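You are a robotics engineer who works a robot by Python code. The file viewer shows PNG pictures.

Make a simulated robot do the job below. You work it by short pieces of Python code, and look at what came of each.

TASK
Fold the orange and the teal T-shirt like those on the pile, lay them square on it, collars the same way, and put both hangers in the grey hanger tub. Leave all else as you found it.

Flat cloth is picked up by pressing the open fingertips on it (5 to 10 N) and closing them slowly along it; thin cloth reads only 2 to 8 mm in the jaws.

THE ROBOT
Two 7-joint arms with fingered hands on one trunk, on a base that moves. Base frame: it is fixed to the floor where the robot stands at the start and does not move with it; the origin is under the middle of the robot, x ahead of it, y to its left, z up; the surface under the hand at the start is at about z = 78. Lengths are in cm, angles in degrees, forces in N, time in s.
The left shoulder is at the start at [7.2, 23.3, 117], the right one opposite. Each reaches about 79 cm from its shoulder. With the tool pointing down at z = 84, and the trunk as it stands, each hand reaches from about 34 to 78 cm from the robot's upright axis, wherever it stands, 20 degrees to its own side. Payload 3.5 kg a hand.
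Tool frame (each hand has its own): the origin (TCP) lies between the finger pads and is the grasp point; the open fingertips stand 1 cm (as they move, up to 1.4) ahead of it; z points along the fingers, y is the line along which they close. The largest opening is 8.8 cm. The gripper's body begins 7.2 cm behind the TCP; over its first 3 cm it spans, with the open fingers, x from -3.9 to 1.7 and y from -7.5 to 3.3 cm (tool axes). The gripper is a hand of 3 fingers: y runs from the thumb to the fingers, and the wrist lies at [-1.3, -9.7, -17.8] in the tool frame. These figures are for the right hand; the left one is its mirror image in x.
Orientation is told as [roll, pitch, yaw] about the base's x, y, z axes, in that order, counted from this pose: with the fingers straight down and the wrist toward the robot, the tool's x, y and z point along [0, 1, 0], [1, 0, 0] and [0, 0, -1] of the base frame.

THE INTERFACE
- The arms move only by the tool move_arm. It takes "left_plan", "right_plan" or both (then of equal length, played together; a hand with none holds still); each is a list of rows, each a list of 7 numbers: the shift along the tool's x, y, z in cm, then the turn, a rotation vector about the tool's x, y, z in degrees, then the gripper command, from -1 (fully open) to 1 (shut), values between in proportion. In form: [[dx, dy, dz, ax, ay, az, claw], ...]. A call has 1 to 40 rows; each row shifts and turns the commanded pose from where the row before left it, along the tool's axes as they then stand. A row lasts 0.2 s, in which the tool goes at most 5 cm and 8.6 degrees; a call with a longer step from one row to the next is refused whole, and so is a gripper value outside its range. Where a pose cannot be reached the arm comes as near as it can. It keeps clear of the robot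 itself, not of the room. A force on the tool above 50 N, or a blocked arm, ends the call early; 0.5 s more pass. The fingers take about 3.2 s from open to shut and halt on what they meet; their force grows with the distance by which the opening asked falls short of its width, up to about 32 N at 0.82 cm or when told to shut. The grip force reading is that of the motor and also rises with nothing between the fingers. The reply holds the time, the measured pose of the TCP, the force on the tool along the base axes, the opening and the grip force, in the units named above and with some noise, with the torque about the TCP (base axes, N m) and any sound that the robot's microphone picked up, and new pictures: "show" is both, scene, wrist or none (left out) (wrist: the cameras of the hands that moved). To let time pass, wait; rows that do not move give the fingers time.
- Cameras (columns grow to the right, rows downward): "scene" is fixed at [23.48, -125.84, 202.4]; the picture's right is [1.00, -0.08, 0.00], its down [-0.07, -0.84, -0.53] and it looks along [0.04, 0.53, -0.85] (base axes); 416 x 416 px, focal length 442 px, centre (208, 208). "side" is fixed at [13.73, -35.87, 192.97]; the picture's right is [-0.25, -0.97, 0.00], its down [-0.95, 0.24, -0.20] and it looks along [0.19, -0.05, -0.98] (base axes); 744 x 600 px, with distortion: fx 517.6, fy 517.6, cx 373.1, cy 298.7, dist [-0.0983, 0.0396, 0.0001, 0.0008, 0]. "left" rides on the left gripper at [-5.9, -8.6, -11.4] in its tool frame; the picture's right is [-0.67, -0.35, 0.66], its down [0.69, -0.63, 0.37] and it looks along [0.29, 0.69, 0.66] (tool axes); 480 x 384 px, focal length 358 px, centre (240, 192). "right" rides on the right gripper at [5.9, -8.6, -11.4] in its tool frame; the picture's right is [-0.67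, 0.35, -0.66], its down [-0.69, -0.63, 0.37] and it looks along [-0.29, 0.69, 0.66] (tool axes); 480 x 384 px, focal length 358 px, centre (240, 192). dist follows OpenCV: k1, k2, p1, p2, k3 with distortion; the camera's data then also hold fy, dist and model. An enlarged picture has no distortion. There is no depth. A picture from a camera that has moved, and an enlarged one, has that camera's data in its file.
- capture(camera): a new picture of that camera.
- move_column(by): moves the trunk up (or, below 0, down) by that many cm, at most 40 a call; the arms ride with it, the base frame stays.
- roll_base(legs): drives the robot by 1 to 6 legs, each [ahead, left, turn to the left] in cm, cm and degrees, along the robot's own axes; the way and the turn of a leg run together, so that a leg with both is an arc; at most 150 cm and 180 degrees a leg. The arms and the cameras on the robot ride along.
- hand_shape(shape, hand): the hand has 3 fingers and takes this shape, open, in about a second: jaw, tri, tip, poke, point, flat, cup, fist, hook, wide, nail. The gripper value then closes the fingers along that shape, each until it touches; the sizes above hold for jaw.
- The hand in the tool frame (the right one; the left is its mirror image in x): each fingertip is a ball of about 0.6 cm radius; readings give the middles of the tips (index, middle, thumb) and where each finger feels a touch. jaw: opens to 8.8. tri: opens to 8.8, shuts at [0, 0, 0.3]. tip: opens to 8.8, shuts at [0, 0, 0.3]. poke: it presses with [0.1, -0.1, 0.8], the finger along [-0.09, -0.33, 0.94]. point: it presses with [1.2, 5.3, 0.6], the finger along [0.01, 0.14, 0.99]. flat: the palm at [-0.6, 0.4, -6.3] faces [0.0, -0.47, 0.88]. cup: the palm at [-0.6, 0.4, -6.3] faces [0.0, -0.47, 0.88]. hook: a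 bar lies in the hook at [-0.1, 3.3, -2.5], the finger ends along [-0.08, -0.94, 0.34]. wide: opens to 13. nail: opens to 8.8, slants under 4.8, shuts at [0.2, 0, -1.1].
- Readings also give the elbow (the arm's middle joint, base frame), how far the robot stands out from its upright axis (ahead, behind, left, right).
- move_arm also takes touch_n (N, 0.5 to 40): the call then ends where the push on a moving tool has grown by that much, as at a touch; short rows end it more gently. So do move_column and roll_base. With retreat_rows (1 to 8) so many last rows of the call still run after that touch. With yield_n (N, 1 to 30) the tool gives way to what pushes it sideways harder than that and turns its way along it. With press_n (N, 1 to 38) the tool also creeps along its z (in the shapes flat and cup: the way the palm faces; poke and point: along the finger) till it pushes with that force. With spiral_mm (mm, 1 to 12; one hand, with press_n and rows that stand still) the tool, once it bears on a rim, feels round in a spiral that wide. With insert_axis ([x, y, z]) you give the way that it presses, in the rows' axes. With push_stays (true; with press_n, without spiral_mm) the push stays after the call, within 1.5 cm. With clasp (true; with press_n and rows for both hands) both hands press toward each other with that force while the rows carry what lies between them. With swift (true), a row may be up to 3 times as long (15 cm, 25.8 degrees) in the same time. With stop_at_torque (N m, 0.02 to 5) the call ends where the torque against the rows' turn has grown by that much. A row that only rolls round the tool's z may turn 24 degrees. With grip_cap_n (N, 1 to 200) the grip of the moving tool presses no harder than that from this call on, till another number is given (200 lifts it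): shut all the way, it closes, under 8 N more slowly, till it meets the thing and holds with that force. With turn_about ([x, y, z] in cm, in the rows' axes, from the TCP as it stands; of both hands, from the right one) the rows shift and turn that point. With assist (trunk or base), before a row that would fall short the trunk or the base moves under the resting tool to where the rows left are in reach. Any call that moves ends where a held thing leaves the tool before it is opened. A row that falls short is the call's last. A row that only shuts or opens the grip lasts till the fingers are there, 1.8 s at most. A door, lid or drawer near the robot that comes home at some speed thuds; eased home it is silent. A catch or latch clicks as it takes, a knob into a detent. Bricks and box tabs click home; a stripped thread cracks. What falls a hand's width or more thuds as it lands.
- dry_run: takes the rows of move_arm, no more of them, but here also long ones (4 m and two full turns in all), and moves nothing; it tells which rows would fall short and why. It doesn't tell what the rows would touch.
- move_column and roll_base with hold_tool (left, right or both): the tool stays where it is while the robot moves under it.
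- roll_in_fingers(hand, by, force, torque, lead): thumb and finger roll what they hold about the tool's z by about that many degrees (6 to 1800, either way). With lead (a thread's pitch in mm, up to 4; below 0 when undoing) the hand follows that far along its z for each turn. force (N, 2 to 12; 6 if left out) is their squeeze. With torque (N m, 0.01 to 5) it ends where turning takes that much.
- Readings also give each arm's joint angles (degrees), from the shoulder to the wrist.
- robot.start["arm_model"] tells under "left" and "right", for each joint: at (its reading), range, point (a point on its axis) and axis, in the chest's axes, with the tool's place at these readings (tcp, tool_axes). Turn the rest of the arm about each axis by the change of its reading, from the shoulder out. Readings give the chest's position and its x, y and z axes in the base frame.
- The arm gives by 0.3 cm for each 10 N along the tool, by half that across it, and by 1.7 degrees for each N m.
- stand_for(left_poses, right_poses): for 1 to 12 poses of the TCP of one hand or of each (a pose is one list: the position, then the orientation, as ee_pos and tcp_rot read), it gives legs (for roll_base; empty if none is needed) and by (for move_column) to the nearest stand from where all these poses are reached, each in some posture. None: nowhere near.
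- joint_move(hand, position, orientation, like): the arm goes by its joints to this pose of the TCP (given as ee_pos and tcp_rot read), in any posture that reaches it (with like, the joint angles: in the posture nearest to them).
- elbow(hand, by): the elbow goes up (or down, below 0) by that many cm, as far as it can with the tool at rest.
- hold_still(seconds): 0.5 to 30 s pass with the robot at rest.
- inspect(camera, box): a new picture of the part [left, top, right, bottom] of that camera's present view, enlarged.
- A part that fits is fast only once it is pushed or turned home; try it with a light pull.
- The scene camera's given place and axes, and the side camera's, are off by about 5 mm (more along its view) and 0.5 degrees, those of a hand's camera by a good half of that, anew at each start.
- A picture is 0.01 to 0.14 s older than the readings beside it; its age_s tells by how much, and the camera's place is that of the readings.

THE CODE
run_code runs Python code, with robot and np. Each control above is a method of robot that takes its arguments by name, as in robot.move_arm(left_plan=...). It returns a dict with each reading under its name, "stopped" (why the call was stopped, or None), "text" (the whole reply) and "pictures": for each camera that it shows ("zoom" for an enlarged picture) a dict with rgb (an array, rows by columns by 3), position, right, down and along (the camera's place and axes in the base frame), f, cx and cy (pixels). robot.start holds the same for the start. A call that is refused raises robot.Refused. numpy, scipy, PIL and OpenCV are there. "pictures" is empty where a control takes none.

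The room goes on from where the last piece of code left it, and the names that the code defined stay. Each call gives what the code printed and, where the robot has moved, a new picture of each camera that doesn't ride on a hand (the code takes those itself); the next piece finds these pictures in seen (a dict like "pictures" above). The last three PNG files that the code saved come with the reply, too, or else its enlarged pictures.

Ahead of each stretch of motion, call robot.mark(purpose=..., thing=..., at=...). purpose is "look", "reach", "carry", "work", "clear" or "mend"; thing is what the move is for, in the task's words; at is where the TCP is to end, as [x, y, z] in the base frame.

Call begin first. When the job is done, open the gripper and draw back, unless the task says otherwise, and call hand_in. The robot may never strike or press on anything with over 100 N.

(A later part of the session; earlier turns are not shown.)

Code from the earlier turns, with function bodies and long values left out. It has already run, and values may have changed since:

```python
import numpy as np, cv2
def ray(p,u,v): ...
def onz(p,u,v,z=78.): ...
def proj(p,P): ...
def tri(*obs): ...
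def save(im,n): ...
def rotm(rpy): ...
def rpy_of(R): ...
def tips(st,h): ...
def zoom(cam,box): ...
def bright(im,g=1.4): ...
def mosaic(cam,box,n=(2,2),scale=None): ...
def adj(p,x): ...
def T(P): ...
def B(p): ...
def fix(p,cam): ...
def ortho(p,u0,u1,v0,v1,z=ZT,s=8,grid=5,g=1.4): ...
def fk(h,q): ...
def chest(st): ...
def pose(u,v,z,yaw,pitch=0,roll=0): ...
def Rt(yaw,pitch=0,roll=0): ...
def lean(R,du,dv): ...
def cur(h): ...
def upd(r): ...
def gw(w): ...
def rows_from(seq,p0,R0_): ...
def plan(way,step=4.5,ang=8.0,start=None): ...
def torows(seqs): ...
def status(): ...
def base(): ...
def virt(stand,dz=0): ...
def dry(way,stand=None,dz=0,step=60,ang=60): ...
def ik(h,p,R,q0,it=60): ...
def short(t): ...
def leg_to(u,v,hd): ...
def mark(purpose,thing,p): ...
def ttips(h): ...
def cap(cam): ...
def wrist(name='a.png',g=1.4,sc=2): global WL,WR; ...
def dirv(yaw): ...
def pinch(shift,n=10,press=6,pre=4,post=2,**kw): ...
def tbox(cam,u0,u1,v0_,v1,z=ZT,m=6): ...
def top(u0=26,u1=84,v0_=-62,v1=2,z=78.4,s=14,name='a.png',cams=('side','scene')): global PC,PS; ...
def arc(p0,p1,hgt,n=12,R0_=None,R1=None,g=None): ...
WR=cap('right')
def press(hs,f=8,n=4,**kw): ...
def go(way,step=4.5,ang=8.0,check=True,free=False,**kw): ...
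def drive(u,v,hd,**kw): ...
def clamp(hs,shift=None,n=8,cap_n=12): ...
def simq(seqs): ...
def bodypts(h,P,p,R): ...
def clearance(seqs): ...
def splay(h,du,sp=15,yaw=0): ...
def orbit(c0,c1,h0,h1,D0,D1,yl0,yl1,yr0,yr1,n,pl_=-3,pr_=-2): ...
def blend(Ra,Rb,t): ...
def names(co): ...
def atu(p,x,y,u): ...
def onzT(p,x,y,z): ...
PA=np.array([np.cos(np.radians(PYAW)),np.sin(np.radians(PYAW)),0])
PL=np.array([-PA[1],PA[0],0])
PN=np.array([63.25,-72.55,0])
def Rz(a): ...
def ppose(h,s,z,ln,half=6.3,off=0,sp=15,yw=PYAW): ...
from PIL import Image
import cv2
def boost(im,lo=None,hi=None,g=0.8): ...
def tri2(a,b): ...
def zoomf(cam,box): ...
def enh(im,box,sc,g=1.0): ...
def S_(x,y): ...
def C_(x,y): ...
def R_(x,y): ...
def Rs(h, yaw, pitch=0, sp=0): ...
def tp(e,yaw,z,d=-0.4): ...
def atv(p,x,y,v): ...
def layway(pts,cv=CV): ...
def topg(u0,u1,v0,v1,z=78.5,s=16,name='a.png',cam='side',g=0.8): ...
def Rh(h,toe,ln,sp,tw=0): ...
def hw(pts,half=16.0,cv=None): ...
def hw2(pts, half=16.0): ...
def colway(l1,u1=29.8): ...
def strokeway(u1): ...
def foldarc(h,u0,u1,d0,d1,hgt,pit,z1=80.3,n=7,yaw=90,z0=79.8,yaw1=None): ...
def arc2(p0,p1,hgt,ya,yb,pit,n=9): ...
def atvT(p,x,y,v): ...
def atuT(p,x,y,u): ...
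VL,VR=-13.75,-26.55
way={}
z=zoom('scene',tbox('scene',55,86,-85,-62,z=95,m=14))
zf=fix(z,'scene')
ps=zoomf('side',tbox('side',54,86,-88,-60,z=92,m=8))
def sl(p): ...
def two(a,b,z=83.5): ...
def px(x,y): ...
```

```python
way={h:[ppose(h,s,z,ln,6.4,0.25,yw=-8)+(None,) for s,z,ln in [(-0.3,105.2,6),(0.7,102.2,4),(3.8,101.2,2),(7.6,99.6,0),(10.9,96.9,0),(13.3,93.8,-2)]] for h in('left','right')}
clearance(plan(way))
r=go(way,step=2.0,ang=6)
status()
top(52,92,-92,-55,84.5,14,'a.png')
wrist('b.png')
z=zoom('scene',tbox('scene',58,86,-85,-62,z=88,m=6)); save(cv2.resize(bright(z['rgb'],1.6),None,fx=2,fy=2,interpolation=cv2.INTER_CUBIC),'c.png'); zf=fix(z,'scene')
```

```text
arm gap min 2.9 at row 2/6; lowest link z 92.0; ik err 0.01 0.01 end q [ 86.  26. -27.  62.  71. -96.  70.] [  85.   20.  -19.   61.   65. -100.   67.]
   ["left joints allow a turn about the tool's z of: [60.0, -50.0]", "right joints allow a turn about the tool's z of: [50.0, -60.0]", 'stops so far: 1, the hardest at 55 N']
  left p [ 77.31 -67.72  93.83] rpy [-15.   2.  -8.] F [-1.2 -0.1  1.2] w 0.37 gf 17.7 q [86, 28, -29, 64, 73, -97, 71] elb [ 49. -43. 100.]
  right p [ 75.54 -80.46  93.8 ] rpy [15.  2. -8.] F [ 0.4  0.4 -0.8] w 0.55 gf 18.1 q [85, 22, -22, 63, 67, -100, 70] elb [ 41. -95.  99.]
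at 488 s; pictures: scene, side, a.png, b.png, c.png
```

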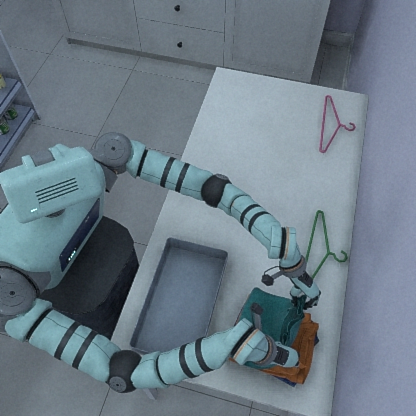

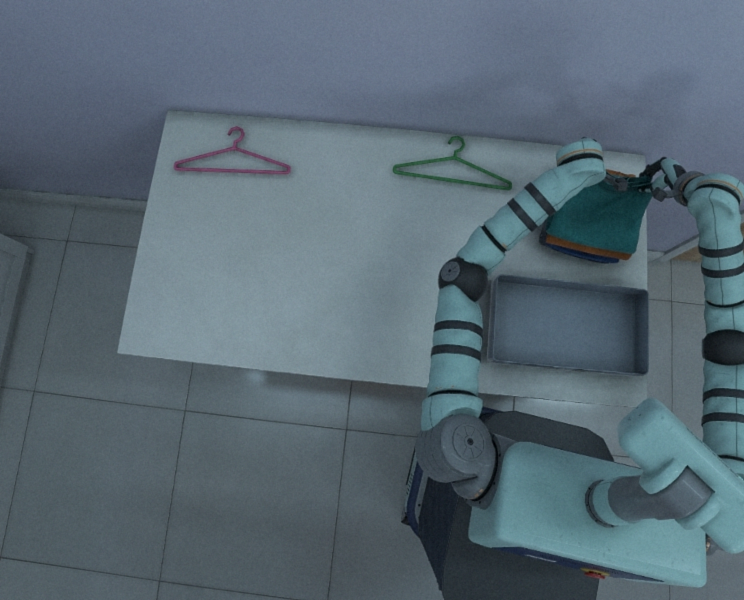

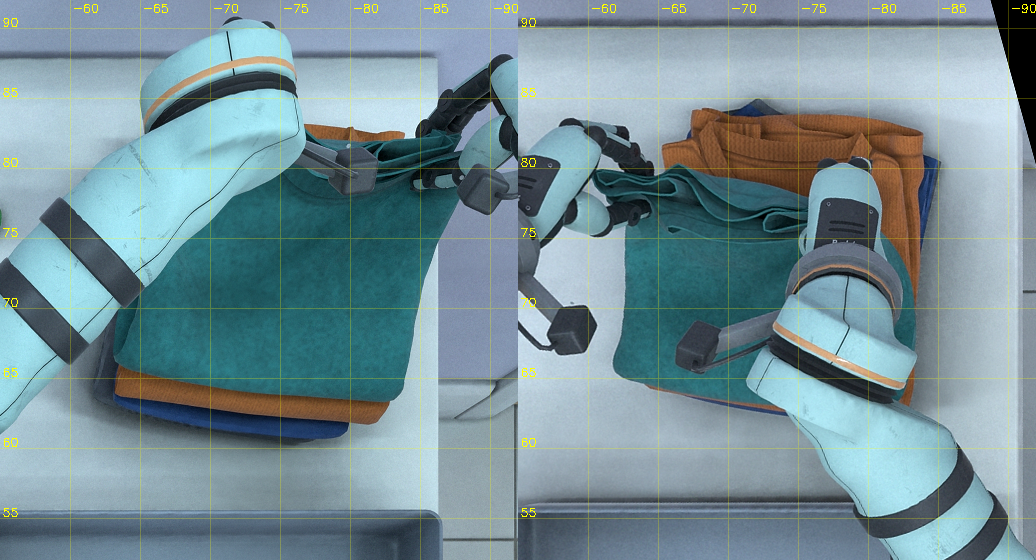

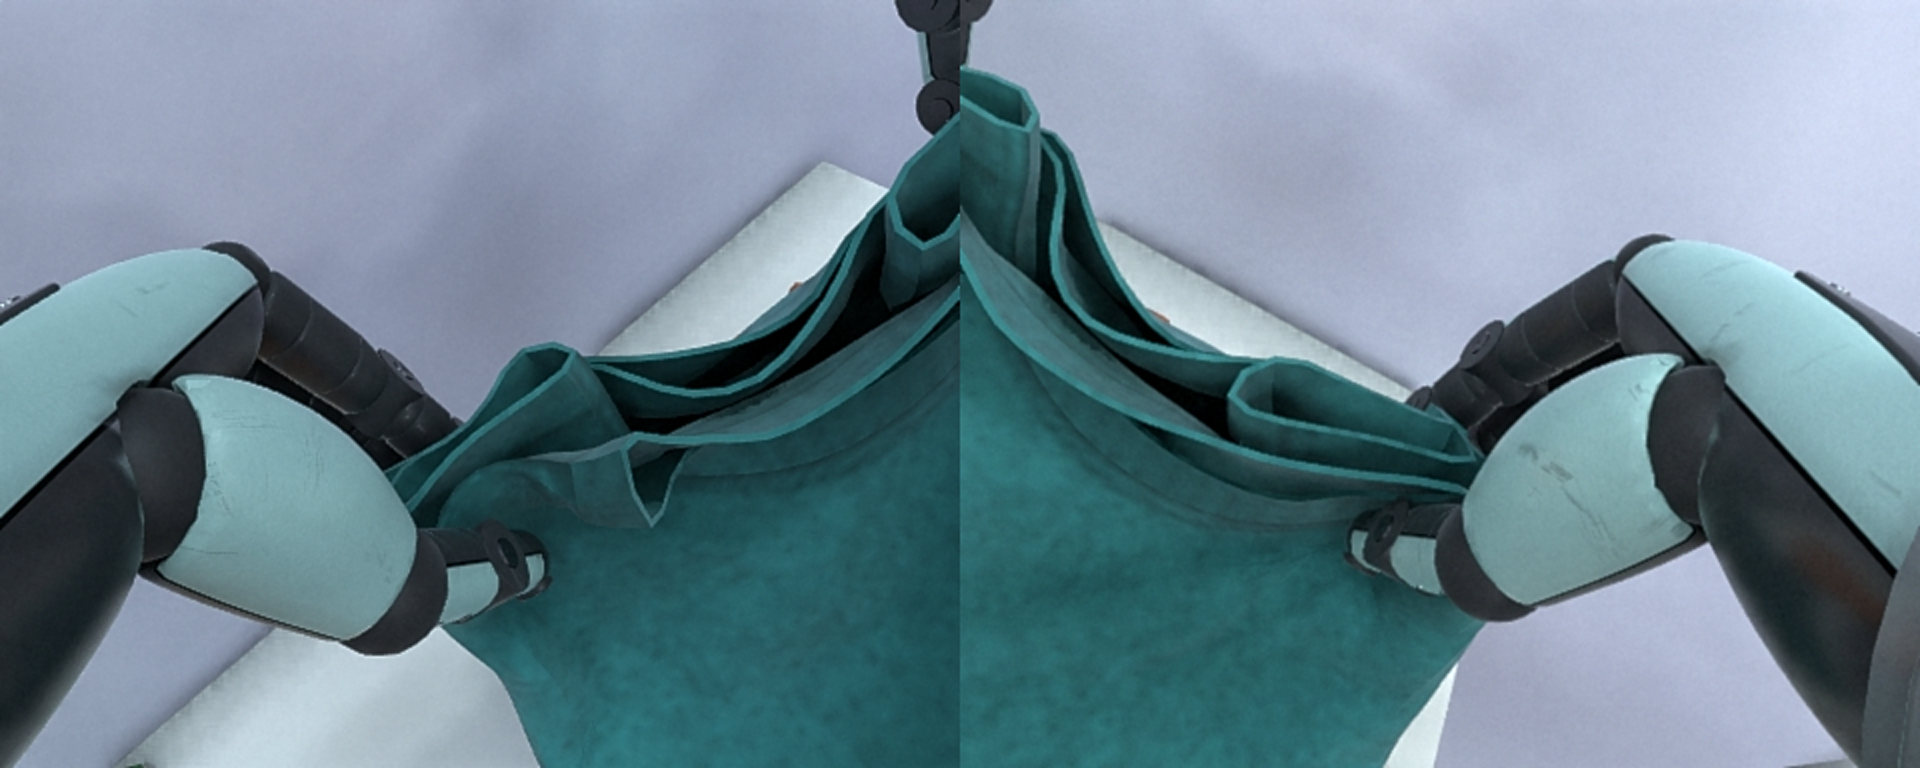

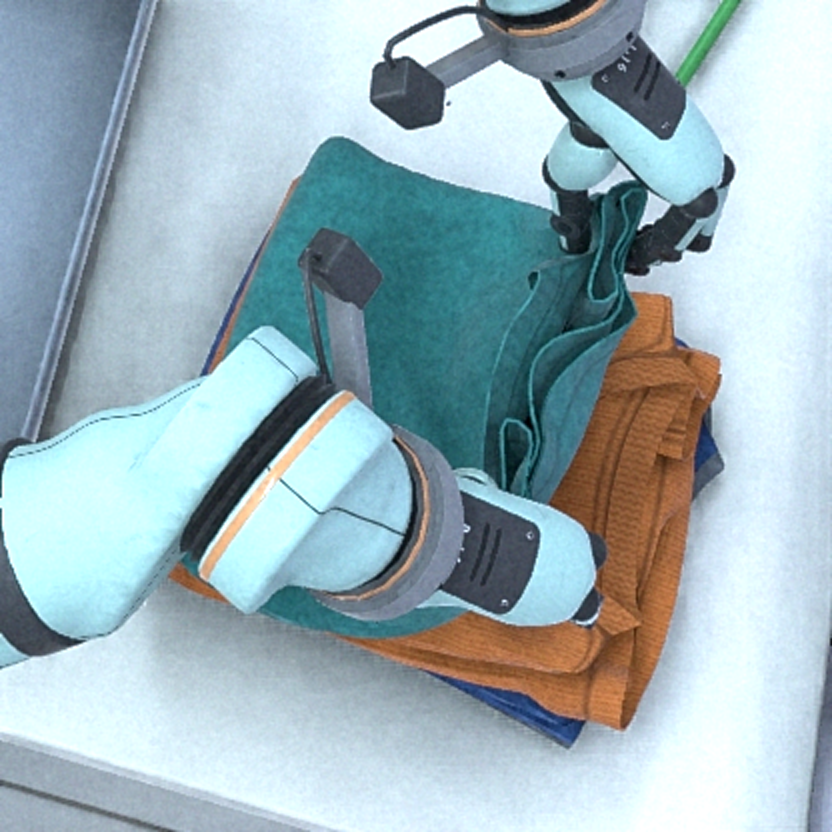

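```python
way={h:[ppose(h,s,z,ln,6.45,0.1,yw=-8)+(None,) for s,z,ln in [(15.0,90.6,-3),(15.9,87.6,-4)]] for h in('left','right')}
r=go(way,step=1.5,ang=6)
status()
top(52,92,-92,-55,86.3,14,'a.png')
wrist('b.png')
z=zoom('scene',tbox('scene',58,86,-85,-62,z=87,m=5)); save(cv2.resize(bright(z['rgb'],1.6),None,fx=2,fy=2,interpolation=cv2.INTER_CUBIC),'c.png'); zf=fix(z,'scene')
```

```text
["left joints allow a turn about the tool's z of: [40.0, -40.0]", "right joints allow a turn about the tool's z of: [30.0, -40.0]", 'stops so far: 1, the hardest at 55 N']
  left p [ 79.89 -68.21  87.55] rpy [-15.   4.  -8.] F [-0.9  0.3  1.6] w 0.37 gf 18.2 q [86, 23, -31, 50, 67, -84, 61] elb [ 48. -46.  99.]
  right p [ 78.09 -81.07  87.73] rpy [15.  4. -8.] F [-0.2  2.   1.3] w 0.55 gf 18.1 q [86, 19, -23, 48, 62, -86, 58] elb [ 41. -93.  99.]
at 491 s; pictures: scene, side, a.png, b.png, c.png
```

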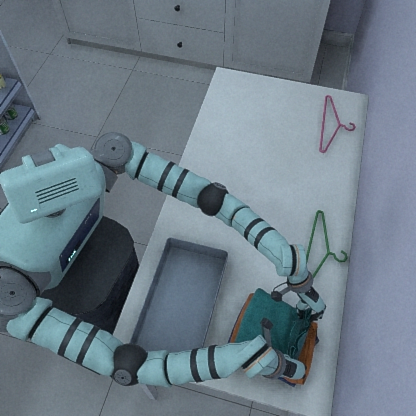

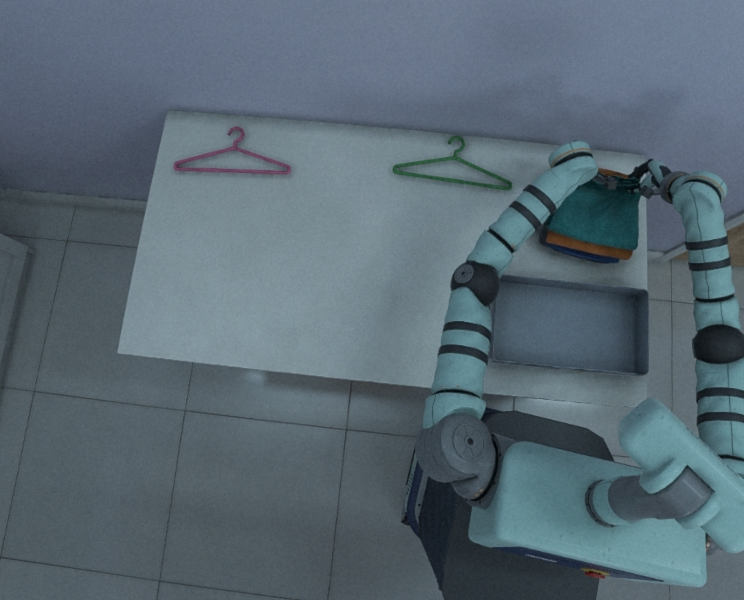

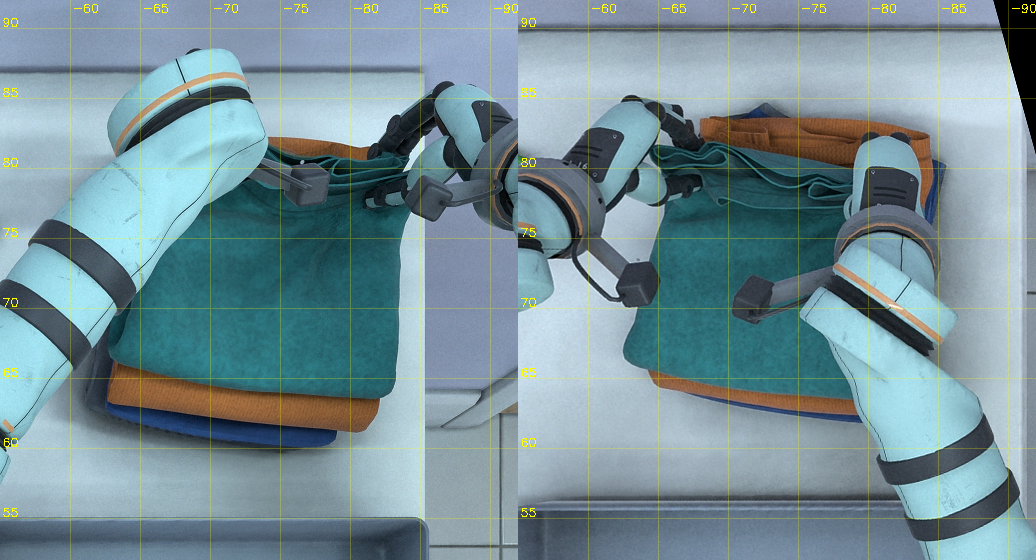

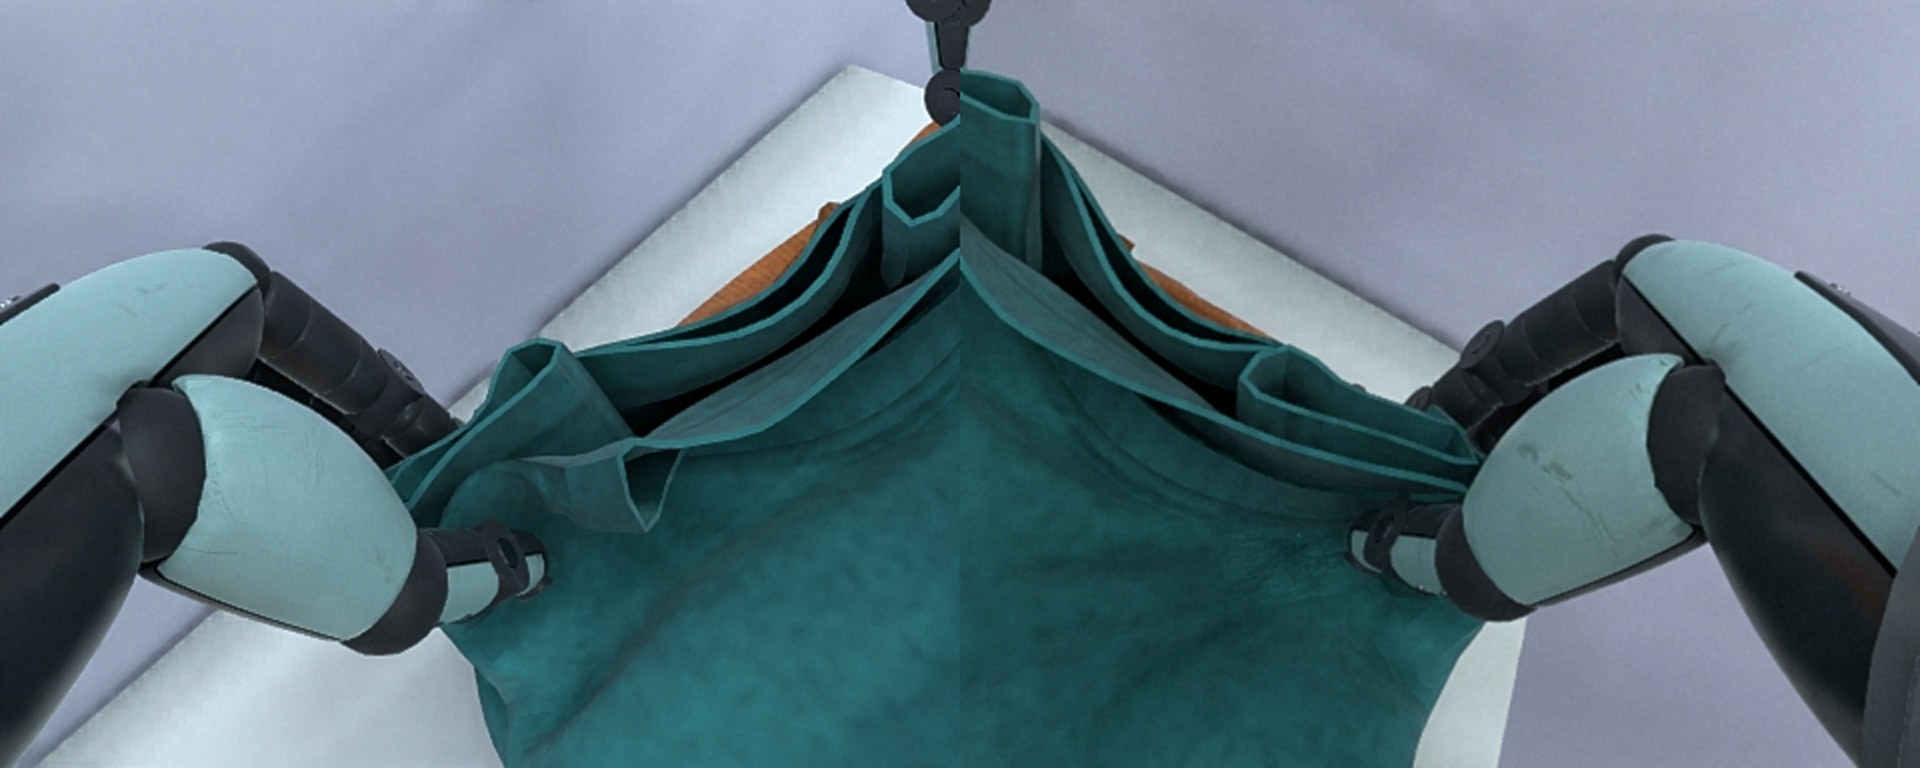

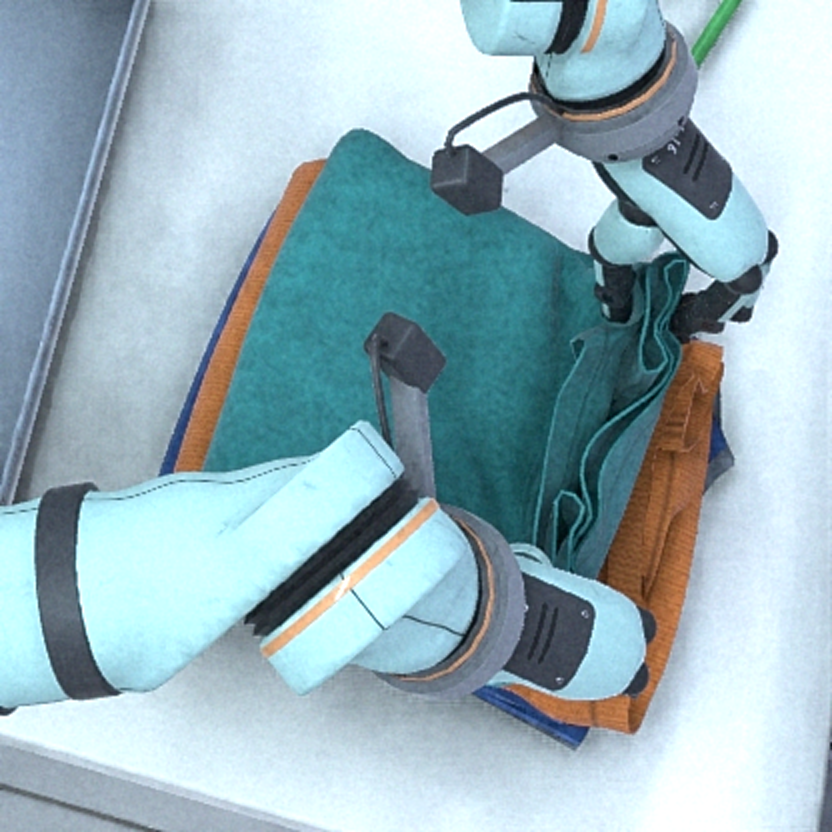

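```python
way={h:[ppose(h,15.1,87.5,-4,6.45,0.05,yw=-8)+(None,2)] for h in('left','right')}
r=go(way,step=1.5,ang=6)
mark('clear','teal T-shirt',ppose('left',18,88.6,4)[0])
way={h:[ppose(h,15.8,88.0,-2,6.45,0.05,yw=-8)+(gw(2.0),4),ppose(h,18.0,88.6,4,6.5,0.05,yw=-8)+(gw(7.0),8)] for h in('left','right')}
r=go(way,step=1.5,ang=6,free=True)
status(); print(ttips('left'),ttips('right'))
top(52,92,-92,-55,86.8,14,'a.png')
wrist('b.png')
z=zoom('scene',tbox('scene',58,86,-85,-62,z=87,m=5)); save(cv2.resize(bright(z['rgb'],1.6),None,fx=2,fy=2,interpolation=cv2.INTER_CUBIC),'c.png'); zf=fix(z,'scene')
```

```text
["left joints allow a turn about the tool's z of: [50.0, -40.0]", "right joints allow a turn about the tool's z of: [40.0, -50.0]", 'stops so far: 1, the hardest at 55 N']
   ["left joints allow a turn about the tool's z of: [40.0, -40.0]", "right joints allow a turn about the tool's z of: [40.0, -40.0]", 'stops so far: 1, the hardest at 55 N']
  left p [ 82.   -68.59  88.64] rpy [-15.  -4.  -8.] F [-1.3 -0.2  1.2] w 7.07 gf 0.0 q [86, 24, -31, 50, 62, -75, 57] elb [ 48. -45.  99.]
  right p [ 80.1  -81.44  88.6 ] rpy [15. -4. -8.] F [-0.8  1.1  0.3] w 7.07 gf 0.0 q [85, 20, -24, 49, 57, -78, 55] elb [ 41. -94.  98.]
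[[ 85.98 -69.86  88.61]
 [ 86.22 -68.29  88.35]
 [ 77.84 -68.06  88.07]] [[ 84.3  -81.43  88.56]
 [ 84.   -82.78  88.24]
 [ 76.11 -80.8   88.03]]
at 495 s; pictures: scene, side, a.png, b.png, c.png
```

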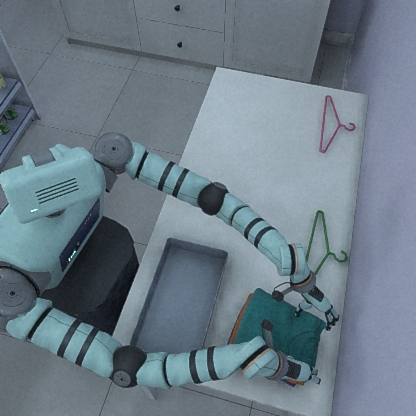

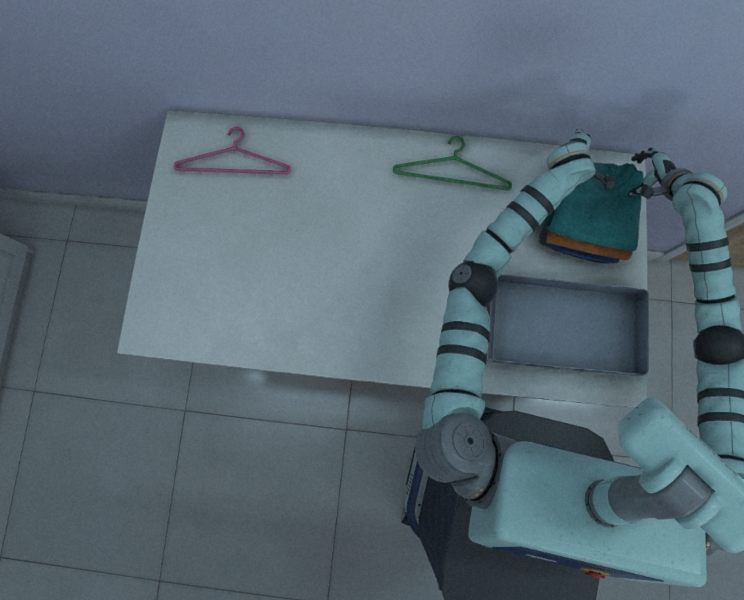

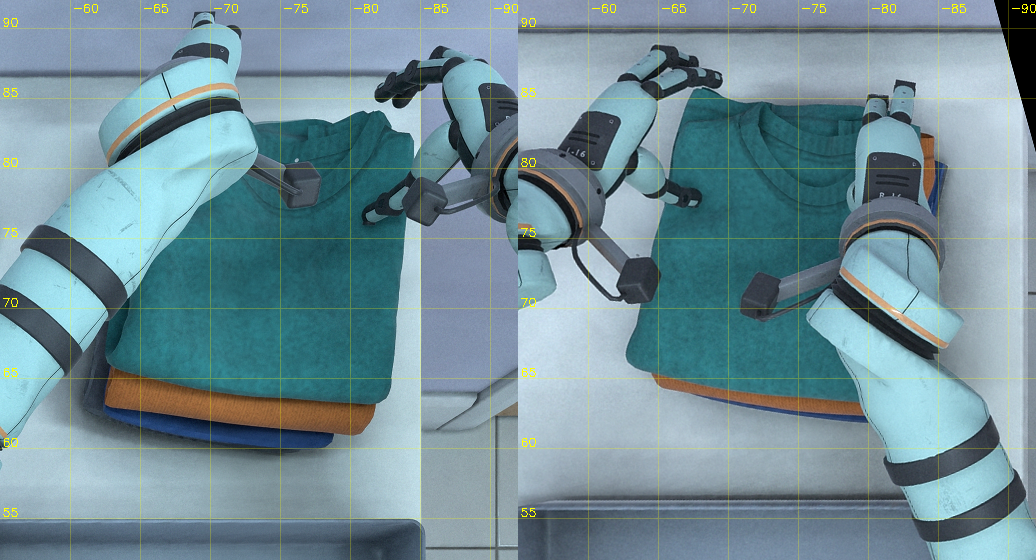

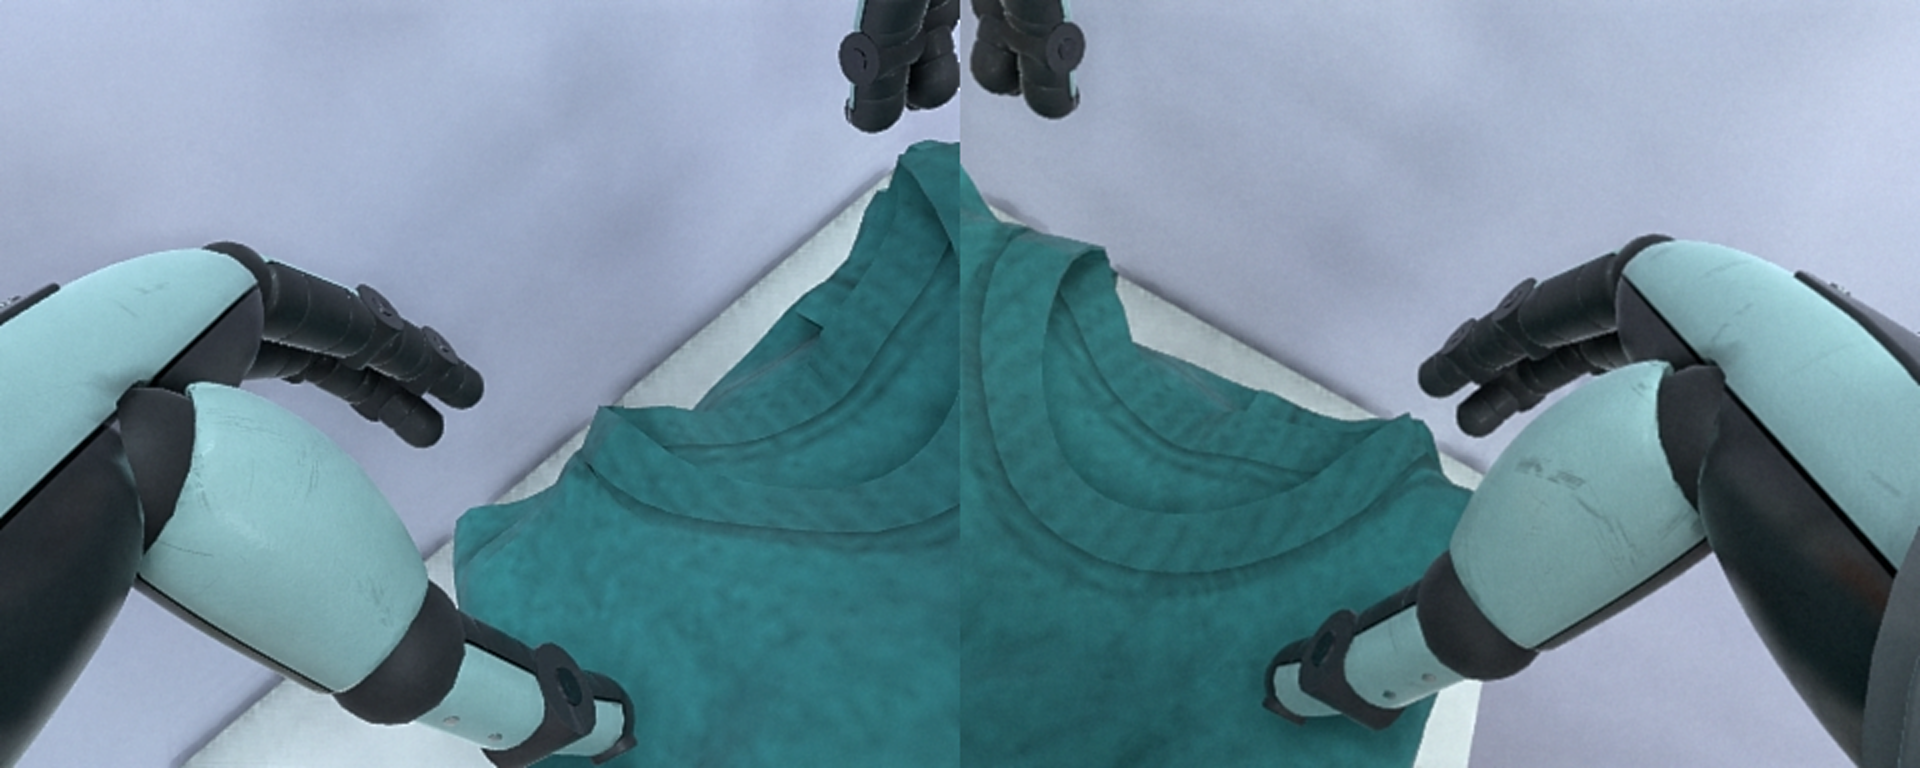

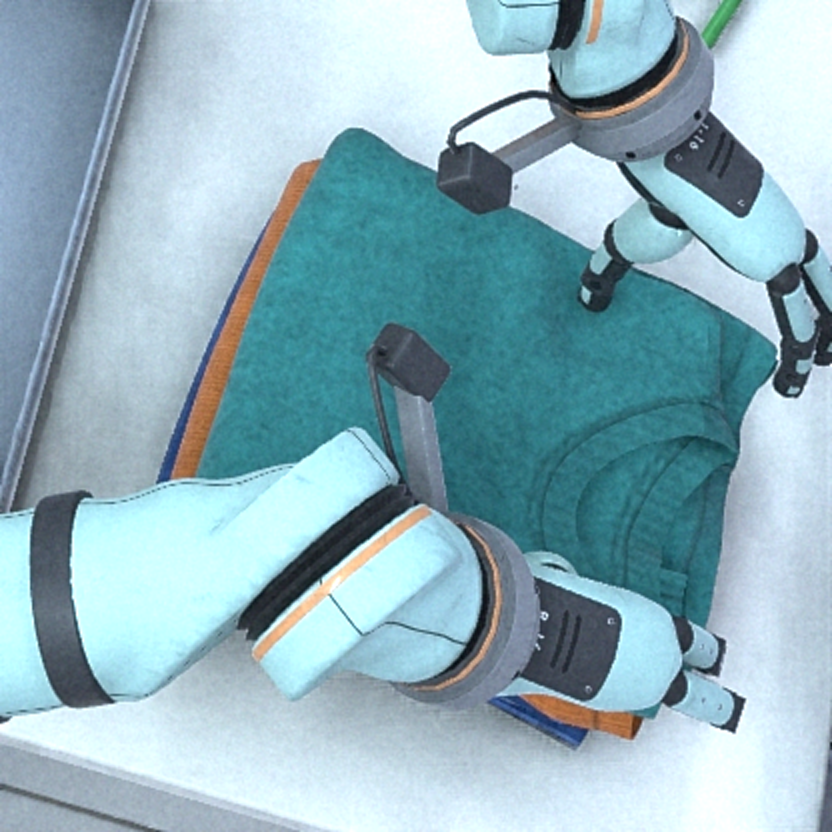

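```python
top(70,93,-6,30,78.55,22,'a.png',cams=('side',))
Image.open('a.png').save('b.png')
top(70,93,-60,-24,78.55,22,'a.png',cams=('side','scene'))
for st in [(4.5,-16,0),(3,-16,0)]:
    way={'left':[(np.array([76.3,10.7,88]),Rt(2.7),gw(2.5)),(np.array([76.3,10.7,78.9]),Rt(2.7),gw(2.5))],'right':[(np.array([79.1,-42.3,88]),Rt(-2),gw(2.5)),(np.array([79.1,-42.3,78.9]),Rt(-2),gw(2.5))]}
    print(st,short(dry(way,stand=st))[:400])
```

```text
(4.5, -16, 0) every row is in reach
(3, -16, 0) every row is in reach
at 495 s; pictures: scene, side, b.png, a.png
```

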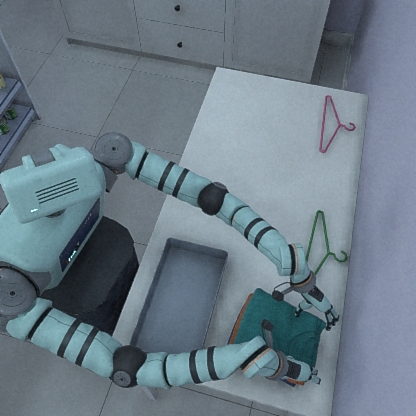

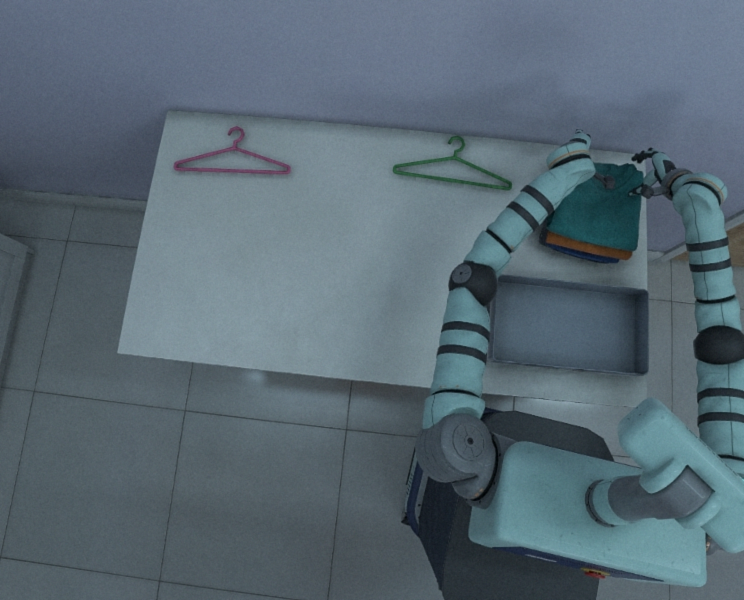

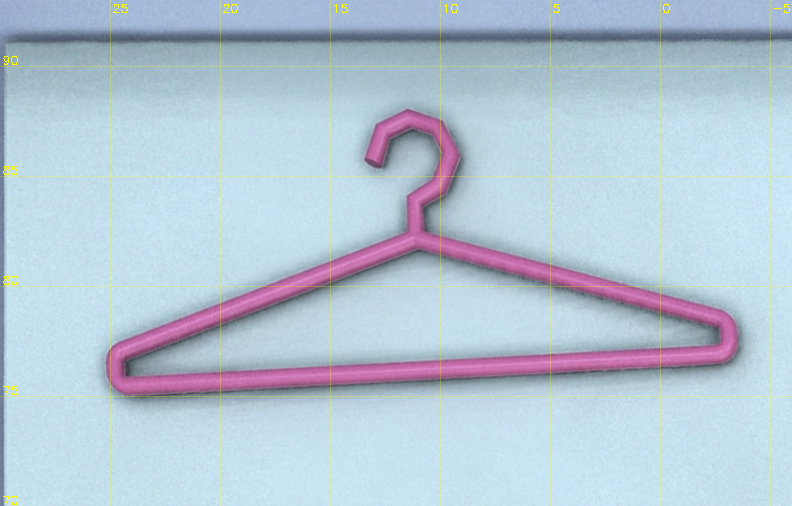

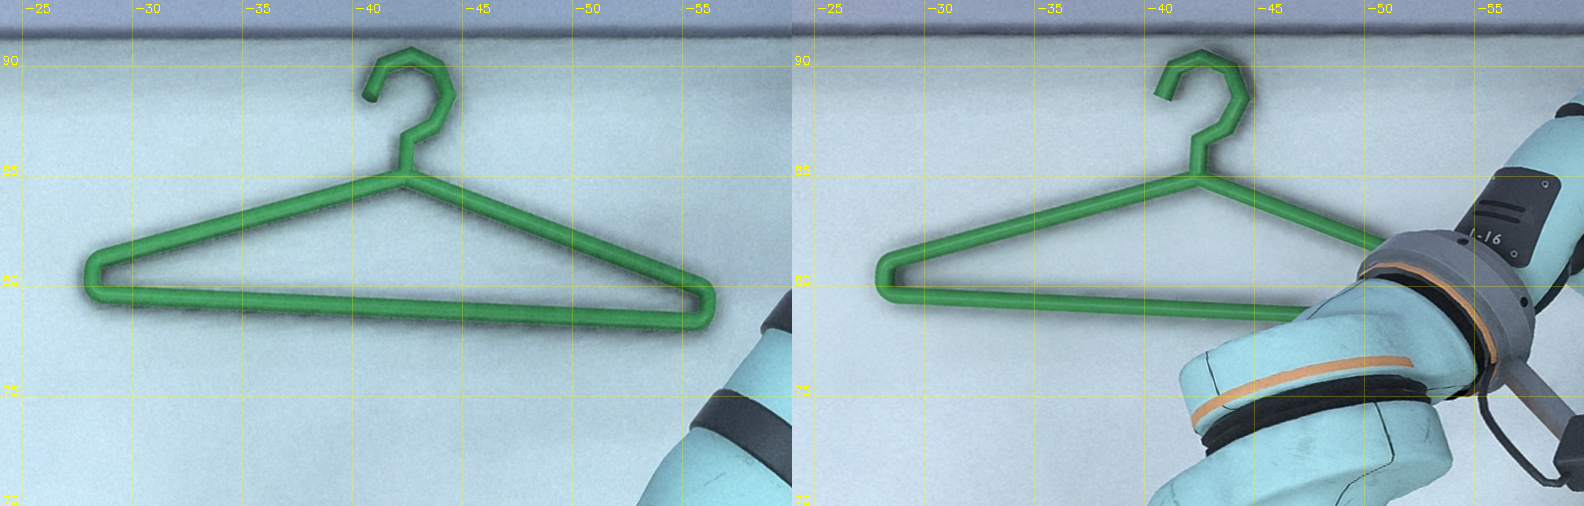

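```python
b=base(); Rb=Rz(b[2]); bp=np.array([b[0],b[1],0])
way={'left':[ppose('left',17.5,93.5,6,6.9,0.05,yw=-8)+(gw(7.0),2),ppose('left',12,96,5,13,0,sp=8,yw=-8)+(gw(5.0),),(bp+Rb@[68,25,96],Rt(b[2]+2,-2),gw(2.6))],
     'right':[ppose('right',17.5,93.5,6,6.9,0.05,yw=-8)+(gw(7.0),2),ppose('right',12,96,5,12,0,sp=8,yw=-8)+(gw(5.0),),(bp+Rb@[69,-21,96],Rt(b[2]-2,-2),gw(2.6))]}
clearance(plan(way))
mark('clear','teal T-shirt',way['left'][-1][0])
go(way,step=4,ang=6)
mark('reach','hangers',[76.2,10.7,79])
drive(4.3,-16,0)
status()
top(54,92,-92,-56,85,16,'a.png')
z=zoom('scene',tbox('scene',58,86,-85,-62,z=84,m=5)); save(cv2.resize(bright(z['rgb'],1.6),None,fx=2,fy=2,interpolation=cv2.INTER_CUBIC),'c.png'); zf=fix(z,'scene')
wrist('b.png')
```

```text
arm gap min 3.6 at row 1/7; lowest link z 91.8; ik err 0.01 0.01 end q [  75.   49.  -24.   85.   80. -109.   68.] [  76.   38.  -18.   82.   73. -116.   69.]
   ["left joints allow a turn about the tool's z of: [90.0, -70.0]", "right joints allow a turn about the tool's z of: [90.0, -90.0]", 'stops so far: 1, the hardest at 55 N']
drive [-4.  48.   8.2] None [  4.66 -17.21  -0.69]
  left p [72.55  7.26 96.01] rpy [ 0. -2.  1.] F [-1.1  1.1  1.1] w 2.7 gf 0.0 q [75, 50, -23, 86, 80, -110, 68] elb [41. 22. 99.]
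  right p [ 73.14 -38.78  95.92] rpy [-0. -2. -2.] F [ 1.6  2.7 -1.5] w 2.52 gf 0.1 q [76, 38, -18, 83, 73, -117, 70] elb [ 42. -52.  97.]
at 501 s; pictures: scene, side, a.png, c.png, b.png
```

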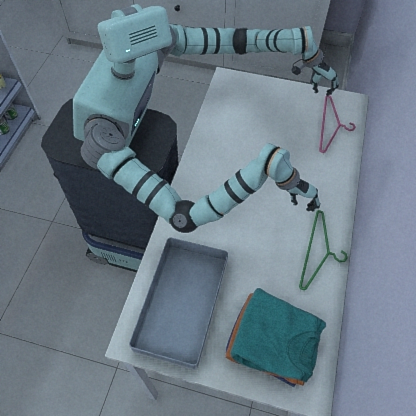

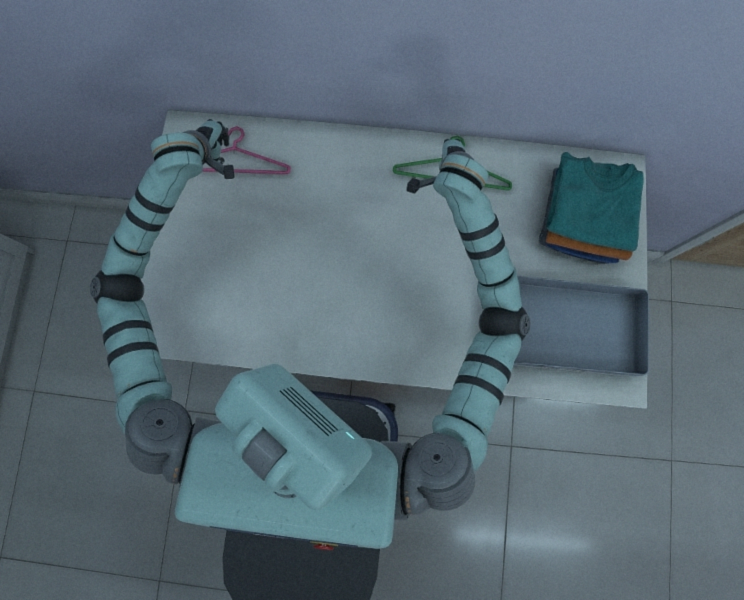

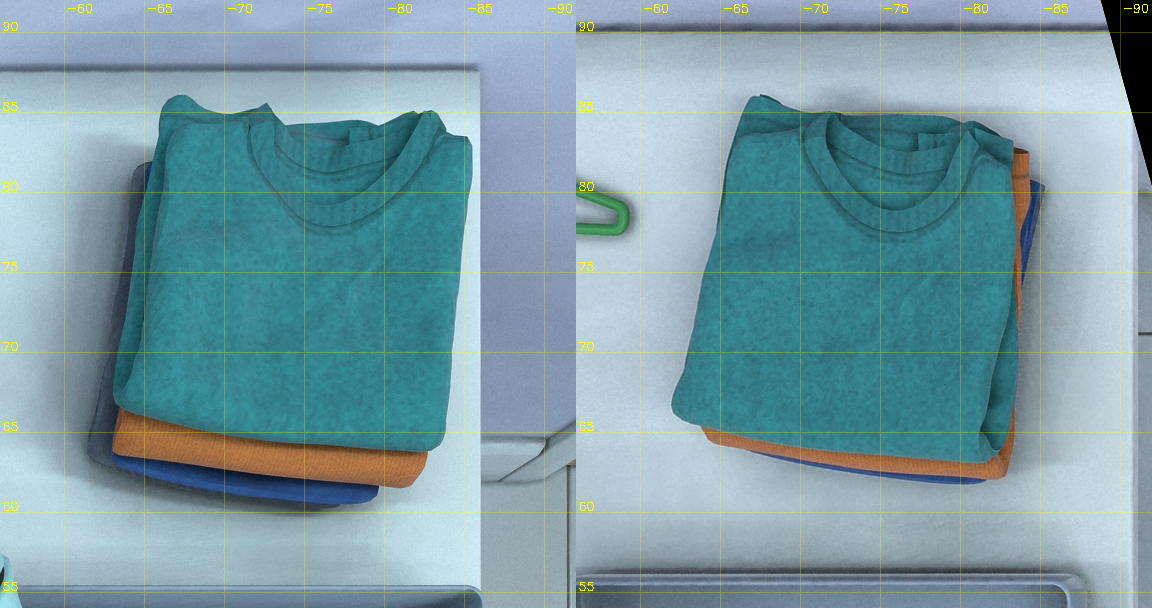

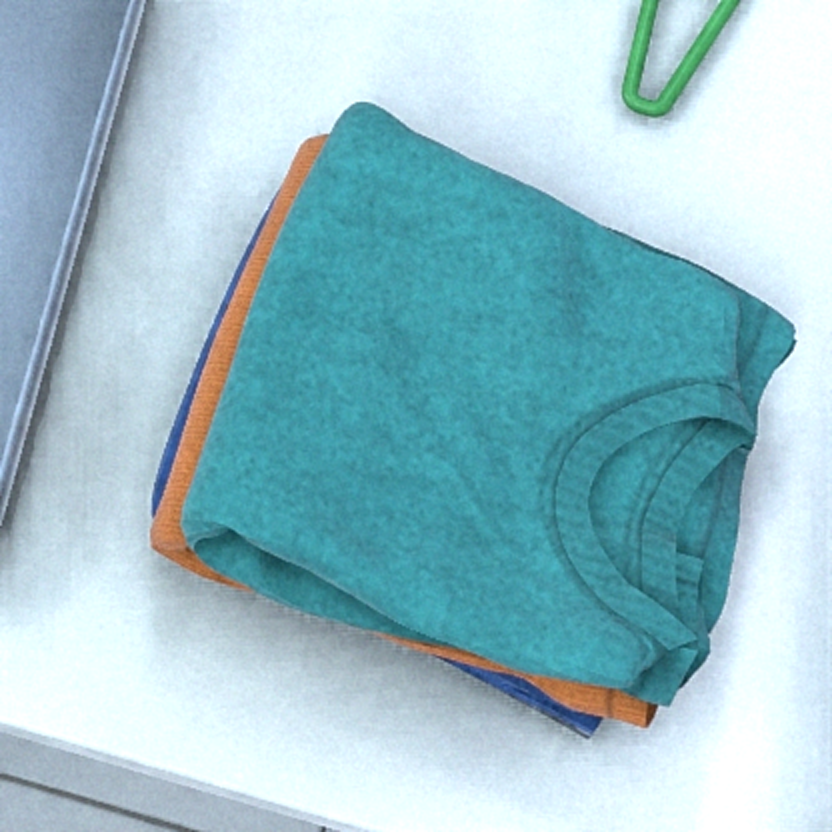

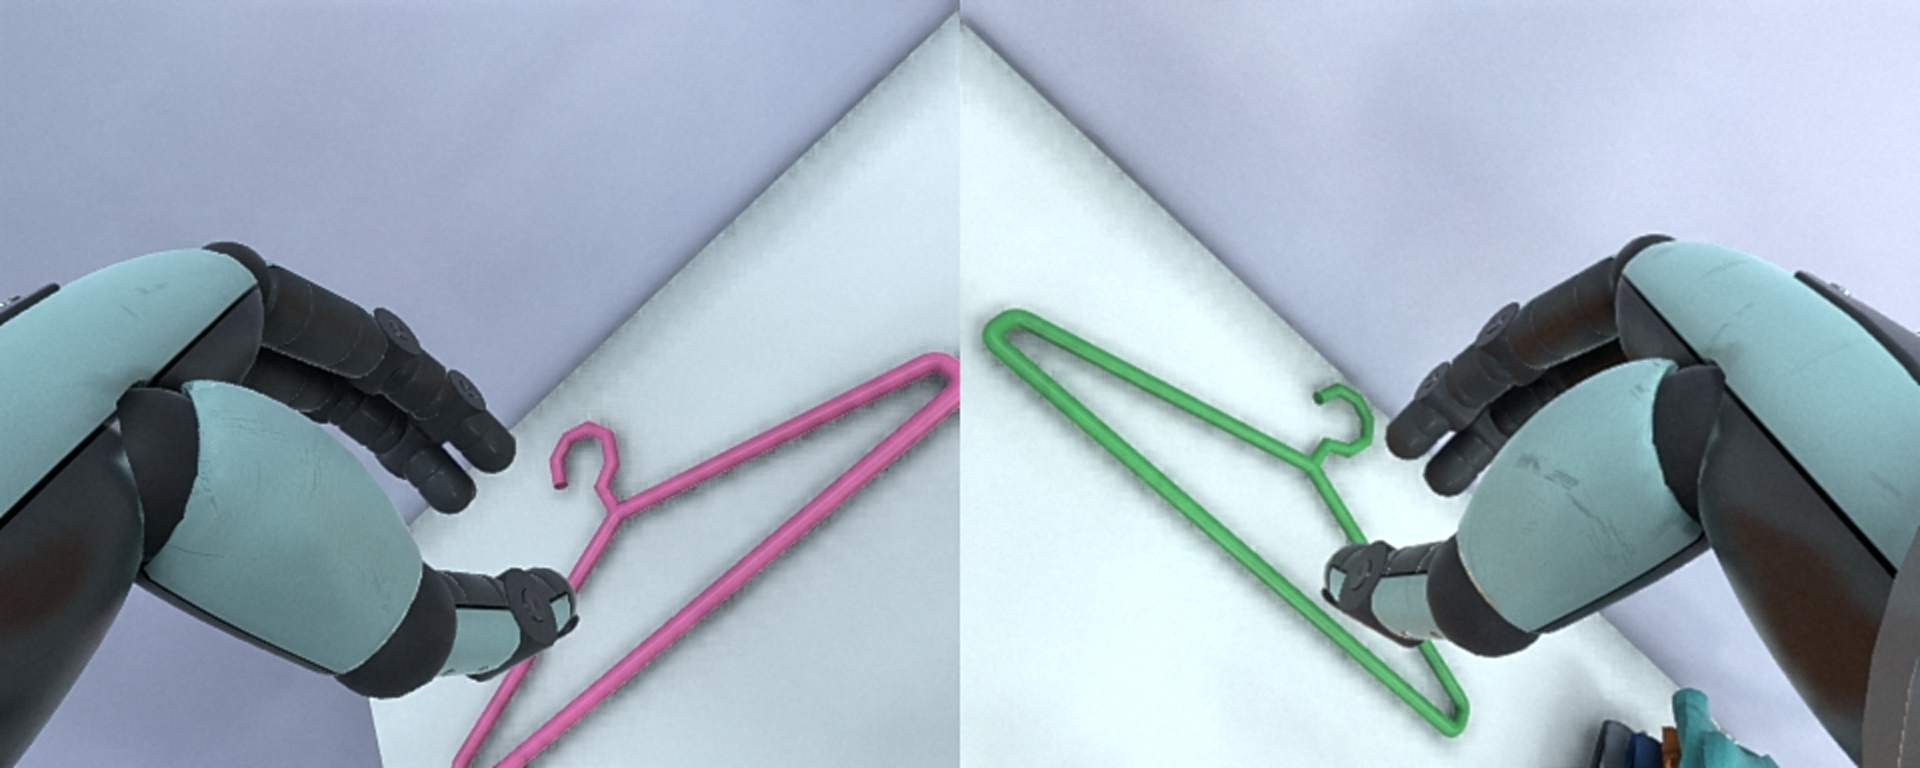

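```python
for n,a,b in [('near L',(118,405),(676,412)),('near R',(438,447),(990,460)),('L hem',(180,95),(756,96)),('L shoulder',(178,124),(745,135)),('R shoulder',(470,138),(1005,152)),('L tip',(266,104),(838,115)),('R tip',(432,112),(972,127)),('collar front',(332,226),(897,233))]:
    print(n,sl(two(px(*a),px(*b),z=85)))
for n,p,x,y in [('pink neck',WL,617,512),('pink bar',WL,800,522),('pink bar',WL,650,648),('green neck',WR,1313-960,467),('green bar',WR,1150-960,478),('green bar',WR,1300-960,606)]:
    print(n,onzT(p,x/2,y/2,78.48).round(2))
print(ttips('left')-cur('left')[0],ttips('right')-cur('right')[0])
```

```text
near L [ 1.6 10.  86.5]
near R [ 1.4 -9.7 87. ]
L hem [21.8  8.4 85. ]
L shoulder [19.3  8.5 86. ]
R shoulder [20.  -8.4 88.2]
L tip [21.4  3.1 85.6]
R tip [21.3 -6.1 87.9]
collar front [14.5 -1.8 86. ]
pink neck [82.28 11.27 78.48]
pink bar [76.55  4.86 78.48]
pink bar [76.1  13.09 78.48]
green neck [ 85.16 -42.25  78.48]
green bar [ 79.38 -36.31  78.48]
green bar [ 78.9  -45.04  78.48]
[[ 1.95 -0.45 -0.14]
 [ 1.92  0.97 -0.26]
 [-1.94  0.02 -0.3 ]] [[ 1.8   0.43 -0.27]
 [ 1.88 -0.97 -0.31]
 [-1.92  0.03 -0.33]]
at 501 s; pictures: none, as the robot has not moved
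```

```python
HL=np.array([76.22,10.75,0]); HR=np.array([79.08,-42.1,0]); RL=Rt(3.0); RR=Rt(-2.7); Z=np.array([0,0,1.])
g=gw(2.2)
way={'left':[(HL+Z*84.5,RL,g),(HL+Z*80.4,RL,g,2)],'right':[(HR+Z*84.5,RR,g),(HR+Z*80.4,RR,g,2)]}
clearance(plan(way))
mark('reach','hangers',HL+Z*79)
go(way,step=4); status(); print(ttips('left'),ttips('right'))
wrist('b.png')
```

```text
arm gap min 31.5 at row 1/5; lowest link z 85.1; ik err 0.00 0.01 end q [ 65.  43. -26.  68.  62. -83.  50.] [ 72.  32. -23.  56.  55. -81.  45.]
   ["left joints allow a turn about the tool's z of: [60.0, -80.0]", "right joints allow a turn about the tool's z of: [60.0, -40.0]", 'stops so far: 1, the hardest at 55 N']
  left p [76.29 10.87 80.33] rpy [-0. -0.  3.] F [ 0.2 -0.3  1.9] w 2.22 gf 0.0 q [65, 43, -26, 69, 63, -83, 50] elb [39. 20. 93.]
  right p [ 79.04 -41.95  80.47] rpy [-0. -0. -3.] F [ 0.5  0.7 -0.4] w 2.04 gf 0.1 q [71, 33, -23, 57, 55, -82, 46] elb [ 41. -50.  94.]
[[77.87 10.46 80.03]
 [77.97 11.85 80.1 ]
 [74.48 10.8  79.93]] [[ 80.77 -41.54  80.05]
 [ 80.67 -42.88  80.01]
 [ 77.22 -41.96  80.24]]
at 503 s; pictures: scene, side, b.png
```

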